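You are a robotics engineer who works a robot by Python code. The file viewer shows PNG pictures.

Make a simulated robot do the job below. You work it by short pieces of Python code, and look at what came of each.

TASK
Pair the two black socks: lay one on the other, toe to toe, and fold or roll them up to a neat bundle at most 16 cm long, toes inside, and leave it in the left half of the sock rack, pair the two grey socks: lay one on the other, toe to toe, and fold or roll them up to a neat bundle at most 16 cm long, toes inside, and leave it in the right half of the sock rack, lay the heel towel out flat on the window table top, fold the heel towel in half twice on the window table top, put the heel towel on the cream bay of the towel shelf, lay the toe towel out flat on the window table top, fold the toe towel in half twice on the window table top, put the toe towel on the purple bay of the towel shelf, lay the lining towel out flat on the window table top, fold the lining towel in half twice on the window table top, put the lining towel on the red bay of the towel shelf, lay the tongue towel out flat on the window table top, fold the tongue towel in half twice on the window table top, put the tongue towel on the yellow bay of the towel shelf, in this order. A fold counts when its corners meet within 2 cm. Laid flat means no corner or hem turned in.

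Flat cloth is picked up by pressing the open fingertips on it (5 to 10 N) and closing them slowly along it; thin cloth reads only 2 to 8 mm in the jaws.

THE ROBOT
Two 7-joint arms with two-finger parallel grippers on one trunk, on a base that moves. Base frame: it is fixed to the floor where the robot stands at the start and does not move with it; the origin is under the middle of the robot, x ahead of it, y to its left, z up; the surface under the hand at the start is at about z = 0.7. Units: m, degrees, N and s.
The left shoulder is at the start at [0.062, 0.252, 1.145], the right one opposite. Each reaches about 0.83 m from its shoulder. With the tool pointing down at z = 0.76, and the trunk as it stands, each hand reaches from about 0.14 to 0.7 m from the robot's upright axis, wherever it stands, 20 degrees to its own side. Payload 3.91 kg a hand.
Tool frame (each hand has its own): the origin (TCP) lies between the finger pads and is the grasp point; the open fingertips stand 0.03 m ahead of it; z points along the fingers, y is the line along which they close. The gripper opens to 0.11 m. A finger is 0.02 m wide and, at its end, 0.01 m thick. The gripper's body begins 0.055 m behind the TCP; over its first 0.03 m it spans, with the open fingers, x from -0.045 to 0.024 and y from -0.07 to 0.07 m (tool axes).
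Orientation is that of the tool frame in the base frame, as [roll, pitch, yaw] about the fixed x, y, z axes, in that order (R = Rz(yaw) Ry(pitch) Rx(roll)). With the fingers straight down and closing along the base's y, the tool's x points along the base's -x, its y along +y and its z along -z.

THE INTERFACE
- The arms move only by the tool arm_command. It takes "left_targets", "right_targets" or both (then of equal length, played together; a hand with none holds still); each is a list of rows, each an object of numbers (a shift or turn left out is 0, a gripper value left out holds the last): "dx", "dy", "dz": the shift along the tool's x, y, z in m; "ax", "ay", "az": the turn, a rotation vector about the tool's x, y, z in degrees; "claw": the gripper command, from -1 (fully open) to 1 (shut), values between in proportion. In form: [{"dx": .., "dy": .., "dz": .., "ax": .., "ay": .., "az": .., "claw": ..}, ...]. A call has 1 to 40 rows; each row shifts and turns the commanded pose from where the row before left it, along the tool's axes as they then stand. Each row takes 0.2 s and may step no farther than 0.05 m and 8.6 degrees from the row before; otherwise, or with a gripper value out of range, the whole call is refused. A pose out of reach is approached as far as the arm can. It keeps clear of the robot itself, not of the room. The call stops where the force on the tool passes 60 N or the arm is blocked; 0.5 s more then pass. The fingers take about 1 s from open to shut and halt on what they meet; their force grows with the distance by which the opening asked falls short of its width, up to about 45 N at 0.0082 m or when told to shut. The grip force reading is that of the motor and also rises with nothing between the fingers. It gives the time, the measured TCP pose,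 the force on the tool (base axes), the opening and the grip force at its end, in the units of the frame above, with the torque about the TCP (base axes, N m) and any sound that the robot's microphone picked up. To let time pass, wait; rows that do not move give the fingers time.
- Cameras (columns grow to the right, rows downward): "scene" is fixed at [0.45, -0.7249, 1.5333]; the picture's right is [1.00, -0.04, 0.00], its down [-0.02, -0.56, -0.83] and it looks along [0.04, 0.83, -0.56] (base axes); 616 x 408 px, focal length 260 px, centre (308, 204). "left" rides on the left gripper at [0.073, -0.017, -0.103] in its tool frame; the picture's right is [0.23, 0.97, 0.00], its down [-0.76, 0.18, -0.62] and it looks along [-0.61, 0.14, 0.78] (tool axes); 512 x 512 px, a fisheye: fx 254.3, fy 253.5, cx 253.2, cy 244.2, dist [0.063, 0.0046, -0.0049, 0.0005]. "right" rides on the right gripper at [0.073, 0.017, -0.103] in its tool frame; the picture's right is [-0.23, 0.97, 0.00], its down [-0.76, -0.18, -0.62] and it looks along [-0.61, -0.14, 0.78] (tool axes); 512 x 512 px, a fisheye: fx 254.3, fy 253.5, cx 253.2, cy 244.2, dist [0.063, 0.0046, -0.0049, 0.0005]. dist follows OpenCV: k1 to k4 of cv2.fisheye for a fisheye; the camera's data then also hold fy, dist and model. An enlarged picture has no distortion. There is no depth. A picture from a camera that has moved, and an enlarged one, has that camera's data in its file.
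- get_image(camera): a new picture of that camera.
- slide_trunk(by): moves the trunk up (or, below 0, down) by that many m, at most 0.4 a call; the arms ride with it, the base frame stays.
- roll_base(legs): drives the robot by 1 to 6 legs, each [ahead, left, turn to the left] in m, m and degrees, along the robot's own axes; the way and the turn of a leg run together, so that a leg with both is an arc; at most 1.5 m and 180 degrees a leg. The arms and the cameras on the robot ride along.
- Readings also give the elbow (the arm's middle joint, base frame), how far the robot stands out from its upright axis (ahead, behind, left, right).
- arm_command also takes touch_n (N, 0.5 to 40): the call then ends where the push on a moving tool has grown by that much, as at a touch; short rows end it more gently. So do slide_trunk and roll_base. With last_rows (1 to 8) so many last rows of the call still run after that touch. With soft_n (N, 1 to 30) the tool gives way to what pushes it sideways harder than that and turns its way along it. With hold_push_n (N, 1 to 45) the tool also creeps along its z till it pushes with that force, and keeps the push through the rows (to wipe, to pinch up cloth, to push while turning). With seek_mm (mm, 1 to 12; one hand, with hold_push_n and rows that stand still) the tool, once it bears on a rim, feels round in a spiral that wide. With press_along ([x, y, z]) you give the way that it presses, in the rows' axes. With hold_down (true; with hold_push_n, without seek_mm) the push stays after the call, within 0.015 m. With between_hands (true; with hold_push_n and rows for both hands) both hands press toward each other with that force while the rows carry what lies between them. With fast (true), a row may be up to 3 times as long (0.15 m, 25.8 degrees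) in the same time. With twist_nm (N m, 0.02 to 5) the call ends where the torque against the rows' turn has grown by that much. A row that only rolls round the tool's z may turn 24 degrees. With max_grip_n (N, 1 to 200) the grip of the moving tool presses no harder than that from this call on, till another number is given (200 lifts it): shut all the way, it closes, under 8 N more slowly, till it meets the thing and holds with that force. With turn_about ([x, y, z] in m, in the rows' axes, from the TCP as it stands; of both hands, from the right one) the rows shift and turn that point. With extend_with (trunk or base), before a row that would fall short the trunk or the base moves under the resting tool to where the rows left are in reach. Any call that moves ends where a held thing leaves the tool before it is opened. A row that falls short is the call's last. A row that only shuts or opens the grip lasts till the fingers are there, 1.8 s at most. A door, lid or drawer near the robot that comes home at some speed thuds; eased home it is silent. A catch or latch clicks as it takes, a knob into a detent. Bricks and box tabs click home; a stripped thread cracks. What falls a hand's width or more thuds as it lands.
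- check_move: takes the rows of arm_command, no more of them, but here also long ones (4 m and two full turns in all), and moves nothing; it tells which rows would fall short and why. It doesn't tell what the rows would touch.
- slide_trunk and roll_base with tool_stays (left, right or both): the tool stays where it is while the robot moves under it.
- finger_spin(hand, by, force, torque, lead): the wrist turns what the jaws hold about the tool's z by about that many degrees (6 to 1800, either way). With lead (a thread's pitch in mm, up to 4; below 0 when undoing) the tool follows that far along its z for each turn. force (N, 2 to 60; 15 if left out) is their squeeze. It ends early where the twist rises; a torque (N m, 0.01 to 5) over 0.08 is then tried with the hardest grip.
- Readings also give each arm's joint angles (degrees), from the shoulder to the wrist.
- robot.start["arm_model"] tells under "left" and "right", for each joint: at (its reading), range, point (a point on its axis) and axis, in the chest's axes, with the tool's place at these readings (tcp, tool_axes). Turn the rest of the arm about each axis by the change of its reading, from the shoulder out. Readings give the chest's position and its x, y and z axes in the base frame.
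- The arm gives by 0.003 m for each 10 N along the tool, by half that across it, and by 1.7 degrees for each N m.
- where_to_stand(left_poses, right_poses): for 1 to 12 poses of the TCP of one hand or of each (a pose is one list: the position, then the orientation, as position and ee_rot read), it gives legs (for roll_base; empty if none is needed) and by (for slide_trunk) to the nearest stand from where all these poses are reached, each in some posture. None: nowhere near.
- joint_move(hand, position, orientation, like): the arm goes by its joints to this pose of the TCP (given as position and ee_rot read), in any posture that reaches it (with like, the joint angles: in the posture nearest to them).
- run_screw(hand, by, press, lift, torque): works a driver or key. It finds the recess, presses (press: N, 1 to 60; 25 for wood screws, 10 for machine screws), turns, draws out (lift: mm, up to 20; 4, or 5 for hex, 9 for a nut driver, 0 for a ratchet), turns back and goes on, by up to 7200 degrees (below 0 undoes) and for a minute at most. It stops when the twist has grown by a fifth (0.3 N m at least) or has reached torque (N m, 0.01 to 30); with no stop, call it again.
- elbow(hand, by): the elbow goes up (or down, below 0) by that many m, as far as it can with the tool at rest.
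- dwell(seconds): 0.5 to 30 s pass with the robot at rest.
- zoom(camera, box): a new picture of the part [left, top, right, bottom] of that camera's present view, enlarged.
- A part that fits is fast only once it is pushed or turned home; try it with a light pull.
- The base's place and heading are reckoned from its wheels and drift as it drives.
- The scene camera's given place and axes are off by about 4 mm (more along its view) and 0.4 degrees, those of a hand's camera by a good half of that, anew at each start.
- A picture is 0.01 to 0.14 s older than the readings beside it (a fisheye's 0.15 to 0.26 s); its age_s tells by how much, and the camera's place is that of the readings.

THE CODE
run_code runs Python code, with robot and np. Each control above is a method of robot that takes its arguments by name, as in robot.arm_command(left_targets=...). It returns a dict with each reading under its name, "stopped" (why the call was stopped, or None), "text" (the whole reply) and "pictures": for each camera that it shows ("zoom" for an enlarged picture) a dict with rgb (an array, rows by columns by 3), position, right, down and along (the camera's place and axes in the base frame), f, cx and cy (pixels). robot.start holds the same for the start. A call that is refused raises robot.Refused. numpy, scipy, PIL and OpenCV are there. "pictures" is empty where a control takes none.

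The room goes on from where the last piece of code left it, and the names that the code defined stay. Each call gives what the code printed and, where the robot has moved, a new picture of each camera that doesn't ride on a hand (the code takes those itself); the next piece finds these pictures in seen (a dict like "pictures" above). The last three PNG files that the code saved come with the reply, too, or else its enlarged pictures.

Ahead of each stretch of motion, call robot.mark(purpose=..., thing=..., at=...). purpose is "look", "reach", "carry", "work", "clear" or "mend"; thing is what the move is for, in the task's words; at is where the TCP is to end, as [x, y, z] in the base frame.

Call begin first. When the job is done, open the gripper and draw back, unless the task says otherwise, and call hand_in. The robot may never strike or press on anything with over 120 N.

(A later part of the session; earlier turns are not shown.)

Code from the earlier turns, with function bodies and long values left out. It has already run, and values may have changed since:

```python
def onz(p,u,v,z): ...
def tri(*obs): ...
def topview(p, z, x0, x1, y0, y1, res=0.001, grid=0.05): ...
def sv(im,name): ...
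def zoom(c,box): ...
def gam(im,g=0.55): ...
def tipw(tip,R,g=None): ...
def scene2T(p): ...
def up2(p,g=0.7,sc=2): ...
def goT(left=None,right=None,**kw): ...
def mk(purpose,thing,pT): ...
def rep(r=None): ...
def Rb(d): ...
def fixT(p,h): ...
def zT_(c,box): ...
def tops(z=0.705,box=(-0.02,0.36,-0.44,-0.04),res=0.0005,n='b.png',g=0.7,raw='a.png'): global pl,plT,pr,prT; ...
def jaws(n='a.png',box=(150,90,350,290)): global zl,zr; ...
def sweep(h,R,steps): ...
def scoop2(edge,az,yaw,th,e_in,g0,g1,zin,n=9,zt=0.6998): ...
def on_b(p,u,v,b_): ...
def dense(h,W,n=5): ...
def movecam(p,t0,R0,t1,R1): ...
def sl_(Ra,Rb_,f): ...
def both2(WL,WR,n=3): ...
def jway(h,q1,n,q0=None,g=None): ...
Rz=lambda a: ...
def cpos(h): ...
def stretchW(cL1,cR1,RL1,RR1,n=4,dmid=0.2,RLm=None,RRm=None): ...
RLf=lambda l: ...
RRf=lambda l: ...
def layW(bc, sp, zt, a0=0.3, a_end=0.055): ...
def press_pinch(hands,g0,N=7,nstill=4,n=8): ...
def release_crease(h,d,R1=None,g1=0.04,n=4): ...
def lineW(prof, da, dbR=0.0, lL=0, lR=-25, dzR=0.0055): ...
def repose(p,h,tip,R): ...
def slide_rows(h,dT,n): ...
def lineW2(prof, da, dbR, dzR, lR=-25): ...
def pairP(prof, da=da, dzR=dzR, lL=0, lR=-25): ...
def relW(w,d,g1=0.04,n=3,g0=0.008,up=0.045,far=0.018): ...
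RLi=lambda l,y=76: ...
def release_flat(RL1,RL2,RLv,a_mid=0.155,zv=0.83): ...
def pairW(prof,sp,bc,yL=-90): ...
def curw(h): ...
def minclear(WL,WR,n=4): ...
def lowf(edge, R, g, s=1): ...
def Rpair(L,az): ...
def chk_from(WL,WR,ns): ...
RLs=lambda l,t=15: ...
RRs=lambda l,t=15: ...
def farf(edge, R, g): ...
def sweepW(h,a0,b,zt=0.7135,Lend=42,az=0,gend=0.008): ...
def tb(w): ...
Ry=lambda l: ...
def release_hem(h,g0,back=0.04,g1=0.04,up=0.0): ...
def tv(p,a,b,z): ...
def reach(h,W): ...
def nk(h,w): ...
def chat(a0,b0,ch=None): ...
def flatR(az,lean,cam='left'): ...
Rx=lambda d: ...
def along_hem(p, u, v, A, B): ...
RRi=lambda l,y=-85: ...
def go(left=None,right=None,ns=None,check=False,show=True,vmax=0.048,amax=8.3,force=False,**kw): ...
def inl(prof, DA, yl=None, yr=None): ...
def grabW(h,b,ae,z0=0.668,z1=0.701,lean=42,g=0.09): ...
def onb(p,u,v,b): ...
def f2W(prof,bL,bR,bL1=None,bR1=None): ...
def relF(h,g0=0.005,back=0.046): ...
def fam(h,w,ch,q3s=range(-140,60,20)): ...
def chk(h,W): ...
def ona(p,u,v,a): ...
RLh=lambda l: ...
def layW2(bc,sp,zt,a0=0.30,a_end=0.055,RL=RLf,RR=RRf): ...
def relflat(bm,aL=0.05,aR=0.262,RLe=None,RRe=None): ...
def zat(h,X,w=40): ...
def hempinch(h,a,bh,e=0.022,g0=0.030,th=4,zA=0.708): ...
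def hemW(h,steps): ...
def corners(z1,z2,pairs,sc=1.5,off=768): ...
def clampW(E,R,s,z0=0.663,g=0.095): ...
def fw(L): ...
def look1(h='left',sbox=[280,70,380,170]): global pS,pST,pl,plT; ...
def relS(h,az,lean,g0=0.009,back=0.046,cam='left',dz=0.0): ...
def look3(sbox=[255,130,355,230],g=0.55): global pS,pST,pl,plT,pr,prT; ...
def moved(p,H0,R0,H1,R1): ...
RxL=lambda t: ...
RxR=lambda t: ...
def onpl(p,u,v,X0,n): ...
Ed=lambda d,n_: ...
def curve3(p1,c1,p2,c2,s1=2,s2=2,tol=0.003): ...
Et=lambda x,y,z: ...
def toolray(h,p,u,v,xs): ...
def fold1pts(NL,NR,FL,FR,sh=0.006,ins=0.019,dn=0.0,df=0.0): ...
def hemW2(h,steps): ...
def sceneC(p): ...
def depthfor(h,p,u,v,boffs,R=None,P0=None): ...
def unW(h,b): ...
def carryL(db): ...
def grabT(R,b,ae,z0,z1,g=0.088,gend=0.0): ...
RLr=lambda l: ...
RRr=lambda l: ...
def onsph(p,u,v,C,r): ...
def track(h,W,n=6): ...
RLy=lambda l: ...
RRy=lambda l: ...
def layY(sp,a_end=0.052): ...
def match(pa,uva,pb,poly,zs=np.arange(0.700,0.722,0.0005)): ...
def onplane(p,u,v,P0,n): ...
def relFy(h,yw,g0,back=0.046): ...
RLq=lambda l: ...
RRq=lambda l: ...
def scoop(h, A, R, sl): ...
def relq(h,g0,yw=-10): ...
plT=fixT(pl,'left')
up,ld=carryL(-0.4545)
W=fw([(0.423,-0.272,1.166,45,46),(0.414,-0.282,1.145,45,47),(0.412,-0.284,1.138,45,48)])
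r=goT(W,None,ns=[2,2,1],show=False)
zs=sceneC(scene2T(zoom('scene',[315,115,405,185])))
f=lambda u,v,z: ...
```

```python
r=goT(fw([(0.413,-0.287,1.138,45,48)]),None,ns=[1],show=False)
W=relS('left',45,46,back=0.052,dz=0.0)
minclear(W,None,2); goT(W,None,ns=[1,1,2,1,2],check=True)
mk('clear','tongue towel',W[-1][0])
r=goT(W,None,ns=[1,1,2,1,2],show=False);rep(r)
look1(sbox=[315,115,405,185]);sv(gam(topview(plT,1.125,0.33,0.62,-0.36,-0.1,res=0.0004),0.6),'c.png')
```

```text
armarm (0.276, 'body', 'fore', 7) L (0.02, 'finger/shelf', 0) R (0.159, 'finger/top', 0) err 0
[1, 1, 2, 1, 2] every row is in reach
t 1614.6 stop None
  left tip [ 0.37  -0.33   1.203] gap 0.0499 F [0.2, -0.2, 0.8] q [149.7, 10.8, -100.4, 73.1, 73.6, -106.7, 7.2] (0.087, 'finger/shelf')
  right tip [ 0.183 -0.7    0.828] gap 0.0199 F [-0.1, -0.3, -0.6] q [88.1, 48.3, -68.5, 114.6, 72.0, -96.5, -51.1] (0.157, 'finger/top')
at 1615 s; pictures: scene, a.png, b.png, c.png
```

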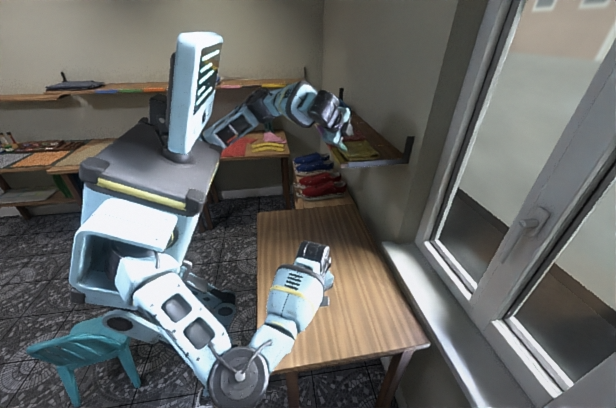

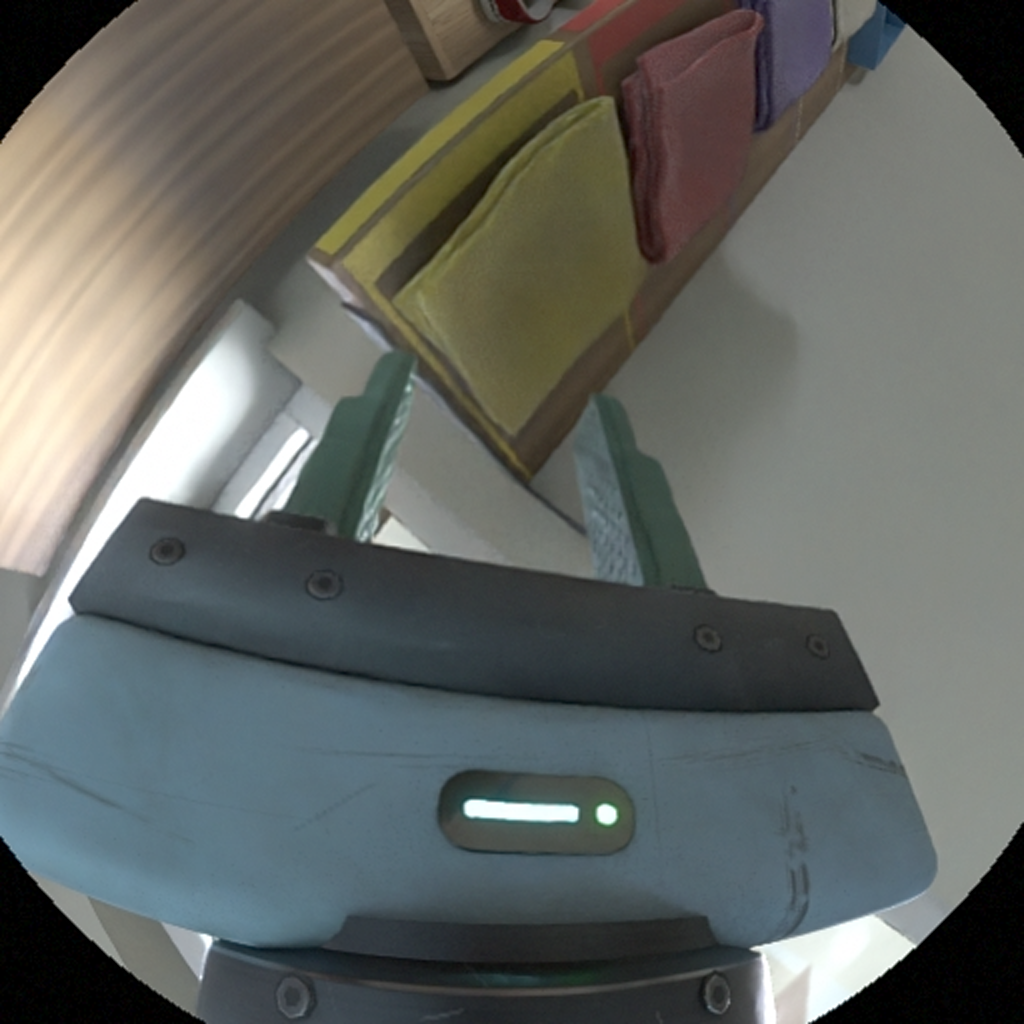

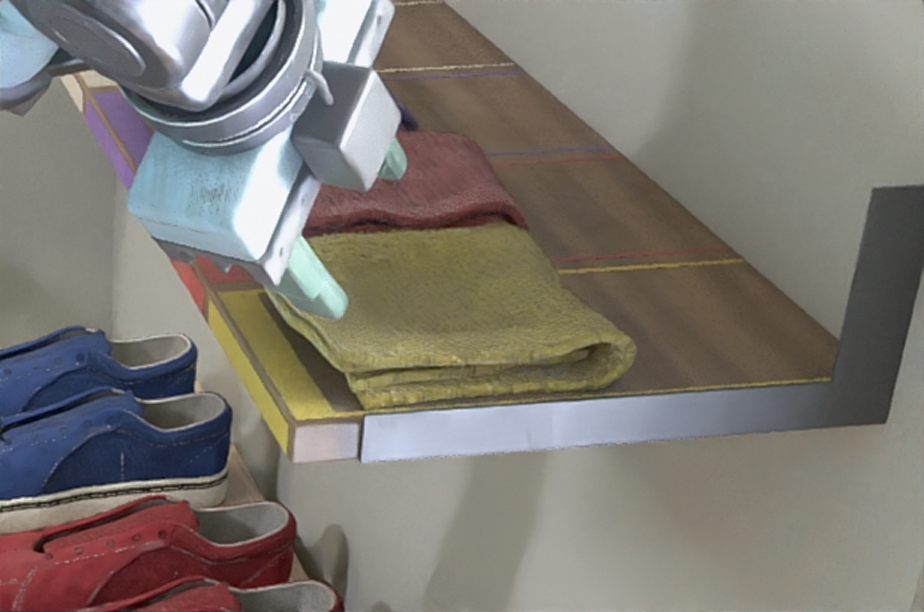

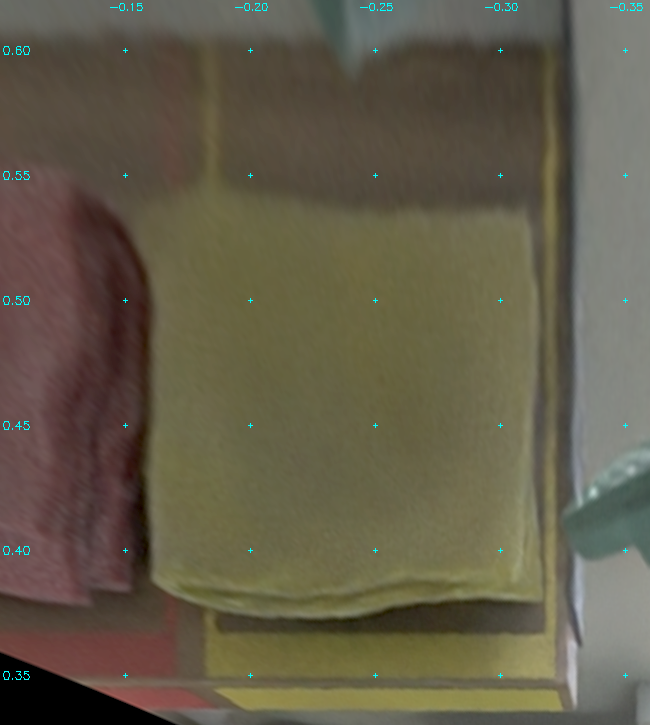

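```python
z1=zat('left',np.array([0.385,-0.308,1.13]),30);zs=sceneC(scene2T(zoom('scene',[336,152,360,168])))
sv(up2(z1,0.55,1.5),'a.png');sv(up2(zs,0.6,1.5),'b.png')
```

```text
at 1615 s; pictures: a.png, b.png
```

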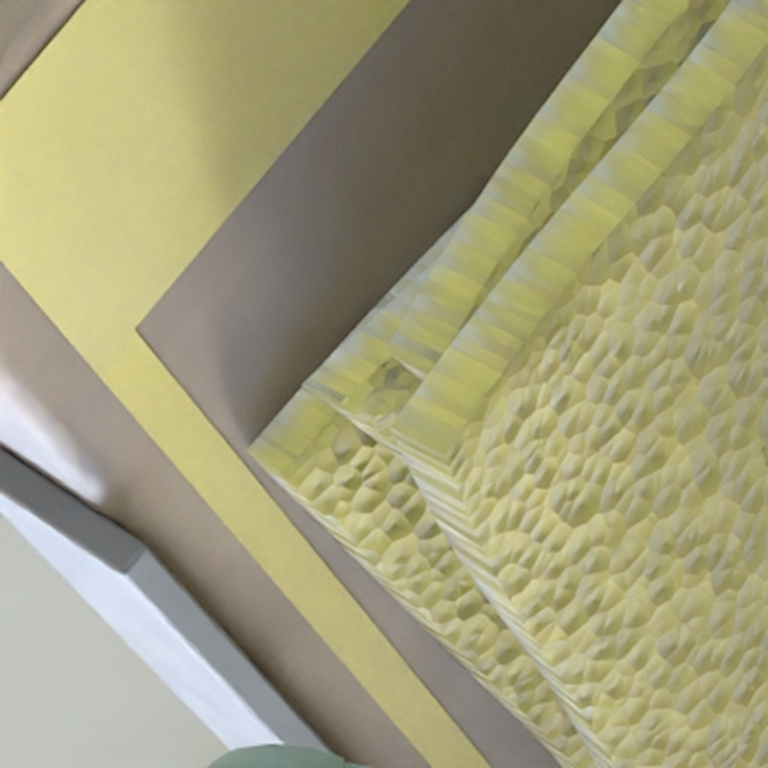

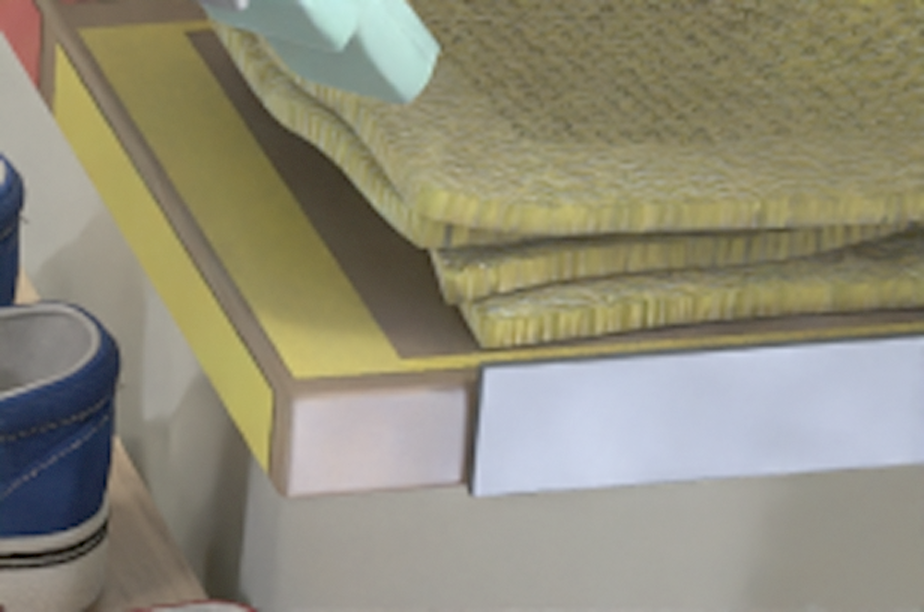

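```python
C=[]
for uv,uv2 in(((265,455),(482,331)),((320,393),(447,287)),((403,356),(422,235)),((422,438),(420,207))):
    X,e=tri((z1,uv[0]/1.5,uv[1]/1.5),(zs,uv2[0]/1.5,uv2[1]/1.5));C.append(X);print(X,e)
print('ref mark',tri((z1,136/1.5,328/1.5),(zs,400/1.5,357/1.5)))
C=np.array(C);print(np.round(np.linalg.norm(C[:,None,:2]-C[None,:,:2],axis=-1),3));print(np.round(np.linalg.norm(C[:,None]-C[None],axis=-1),3))
z2=zT_('left',[290,0,470,170]); sv(up2(z2,0.6,2),'a.png')
```

```text
[ 0.385  -0.3158  1.125 ] [0.0021, 0.0021]
[ 0.3801 -0.3114  1.1307] [0.0022, 0.0022]
[ 0.3768 -0.3072  1.1379] [0.002, 0.002]
[ 0.3749 -0.312   1.1452] [0.0015, 0.0015]
ref mark (array([ 0.3718, -0.3168,  1.1222]), [0.0019, 0.0019])
[[0.    0.007 0.012 0.011]
 [0.007 0.    0.005 0.005]
 [0.012 0.005 0.    0.005]
 [0.011 0.005 0.005 0.   ]]
[[0.    0.009 0.018 0.023]
 [0.009 0.    0.009 0.015]
 [0.018 0.009 0.    0.009]
 [0.023 0.015 0.009 0.   ]]
at 1615 s; pictures: a.png
```

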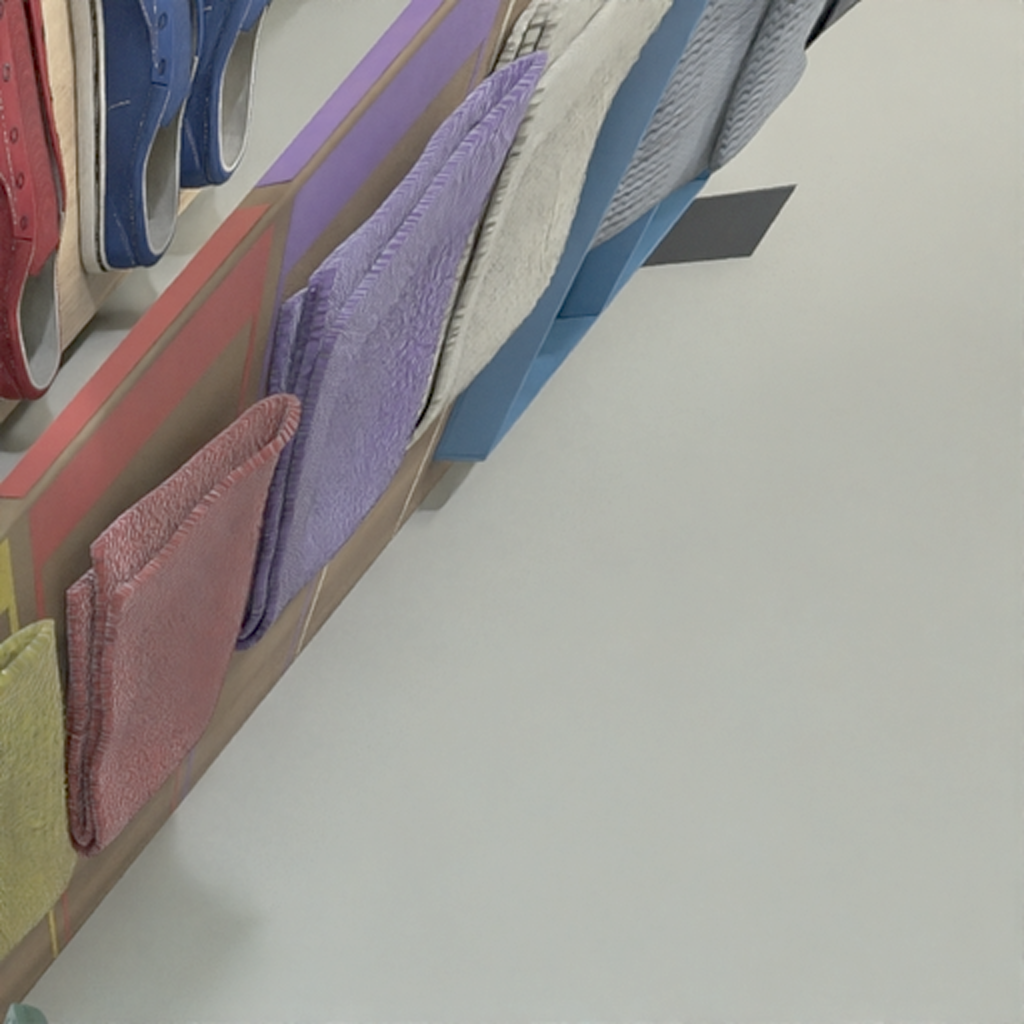

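```python
WL=[tipw((0.30,-0.36,1.19),flatR(25,47),0.08),tipw((0.225,-0.37,1.08),flatR(0,42),0.108)]
WR=[curw('right')[:2]+(0.07,),curw('right')[:2]+(0.108,)]
minclear(WL,WR,3); goT(WL,WR,ns=[3,4],check=True)
mk('clear','tongue towel',WL[-1][0])
r=goT(WL,WR,ns=[3,4],show=False);rep(r)
zs=sceneC(scene2T(zoom('scene',[295,85,415,175])));sv(up2(zs,0.65,2),'a.png')
sv(gam(topview(zs,1.125,0.32,0.62,-0.36,0.36,res=0.0006),0.65),'b.png')
z7=zoom('scene',[300,88,356,125]);sv(up2(z7,0.5,2),'c.png')
```

```text
armarm (0.243, 'body', 'fore', 3) L (0.09, 'finger/shelf', 0) R (0.156, 'finger/top', 0) err 0
[3, 4] every row is in reach
t 1616.5 stop None
  left tip [ 0.227 -0.371  1.081] gap 0.1084 F [0.5, 0.8, -0.7] q [143.5, 33.5, -93.7, 128.3, 71.9, -89.3, 6.7] (0.124, 'finger/shelf')
  right tip [ 0.183 -0.7    0.828] gap 0.1081 F [-0.8, 0.2, -0.4] q [88.2, 48.3, -68.4, 114.6, 72.1, -96.5, -51.1] (0.158, 'finger/top')
at 1616 s; pictures: scene, a.png, b.png, c.png
```

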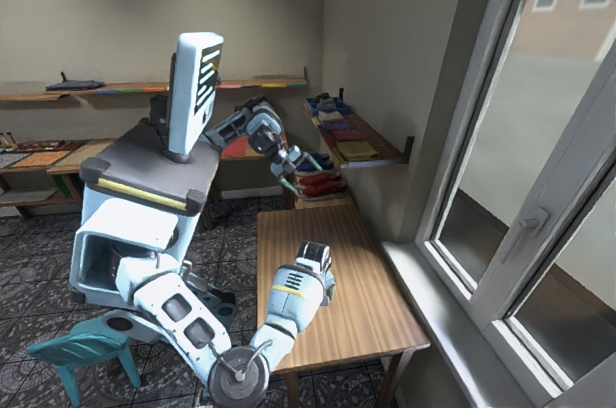

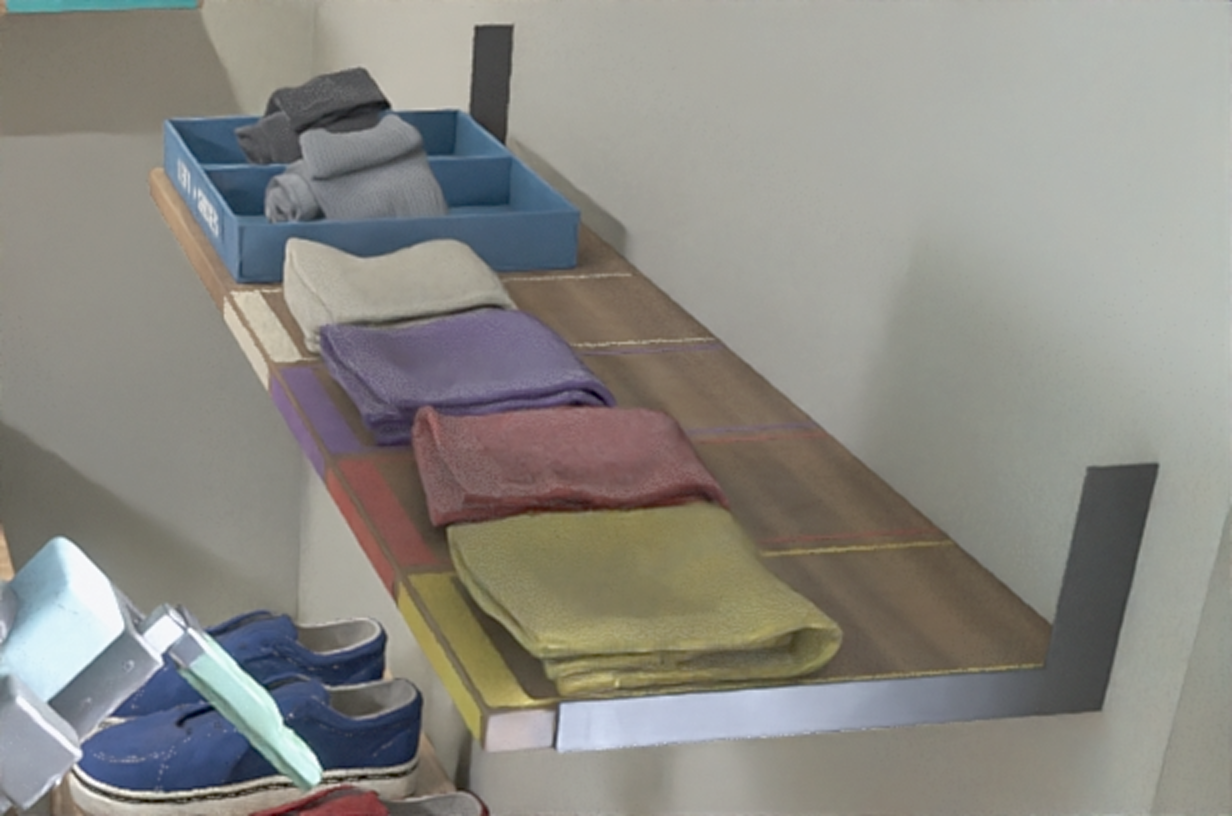

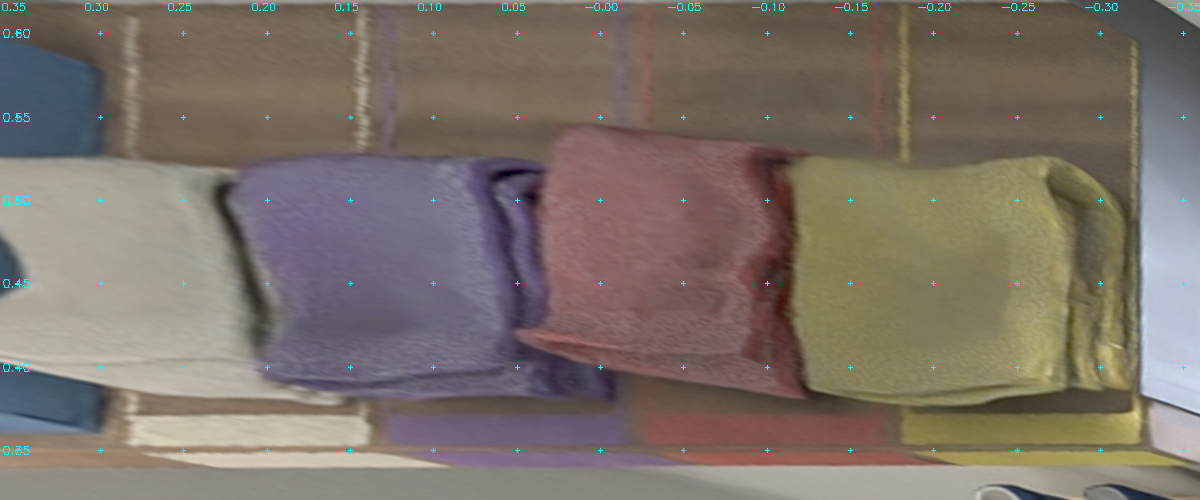

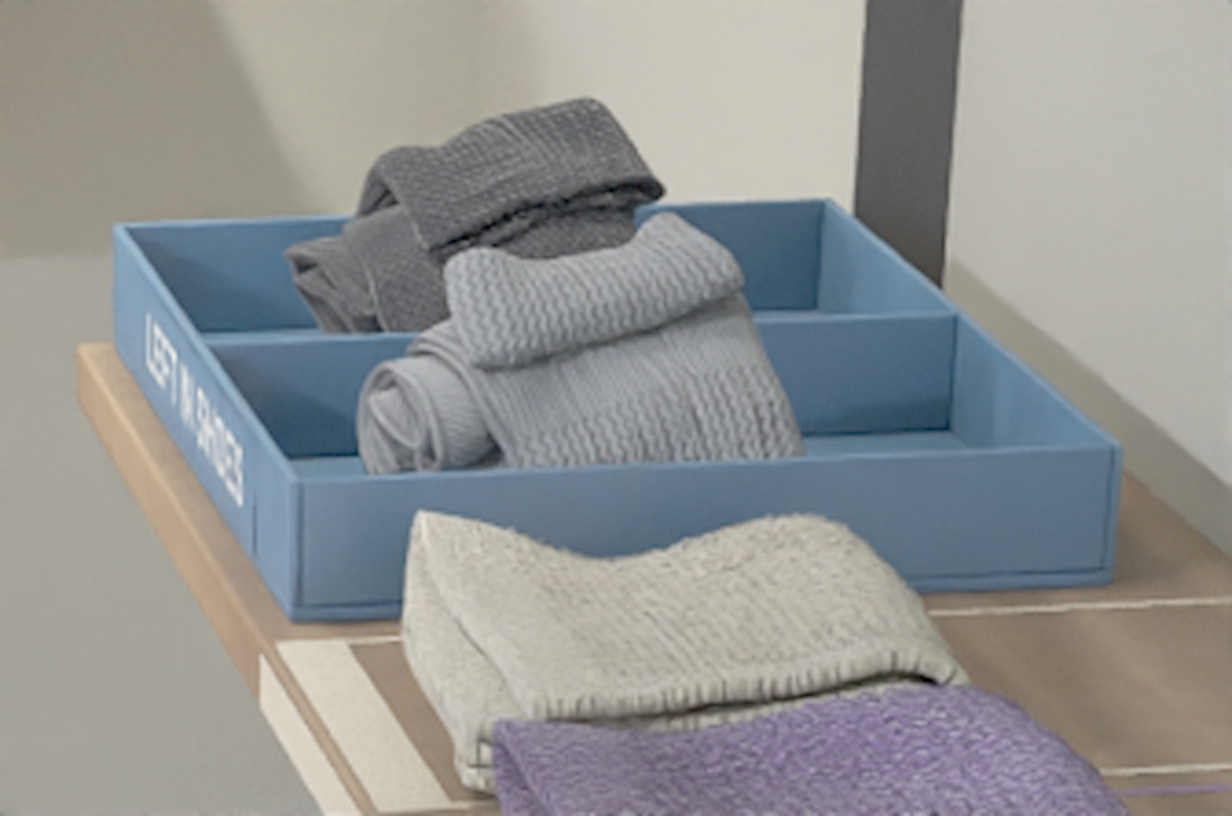

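Request:
hand_in()

```text
Handed in.
```

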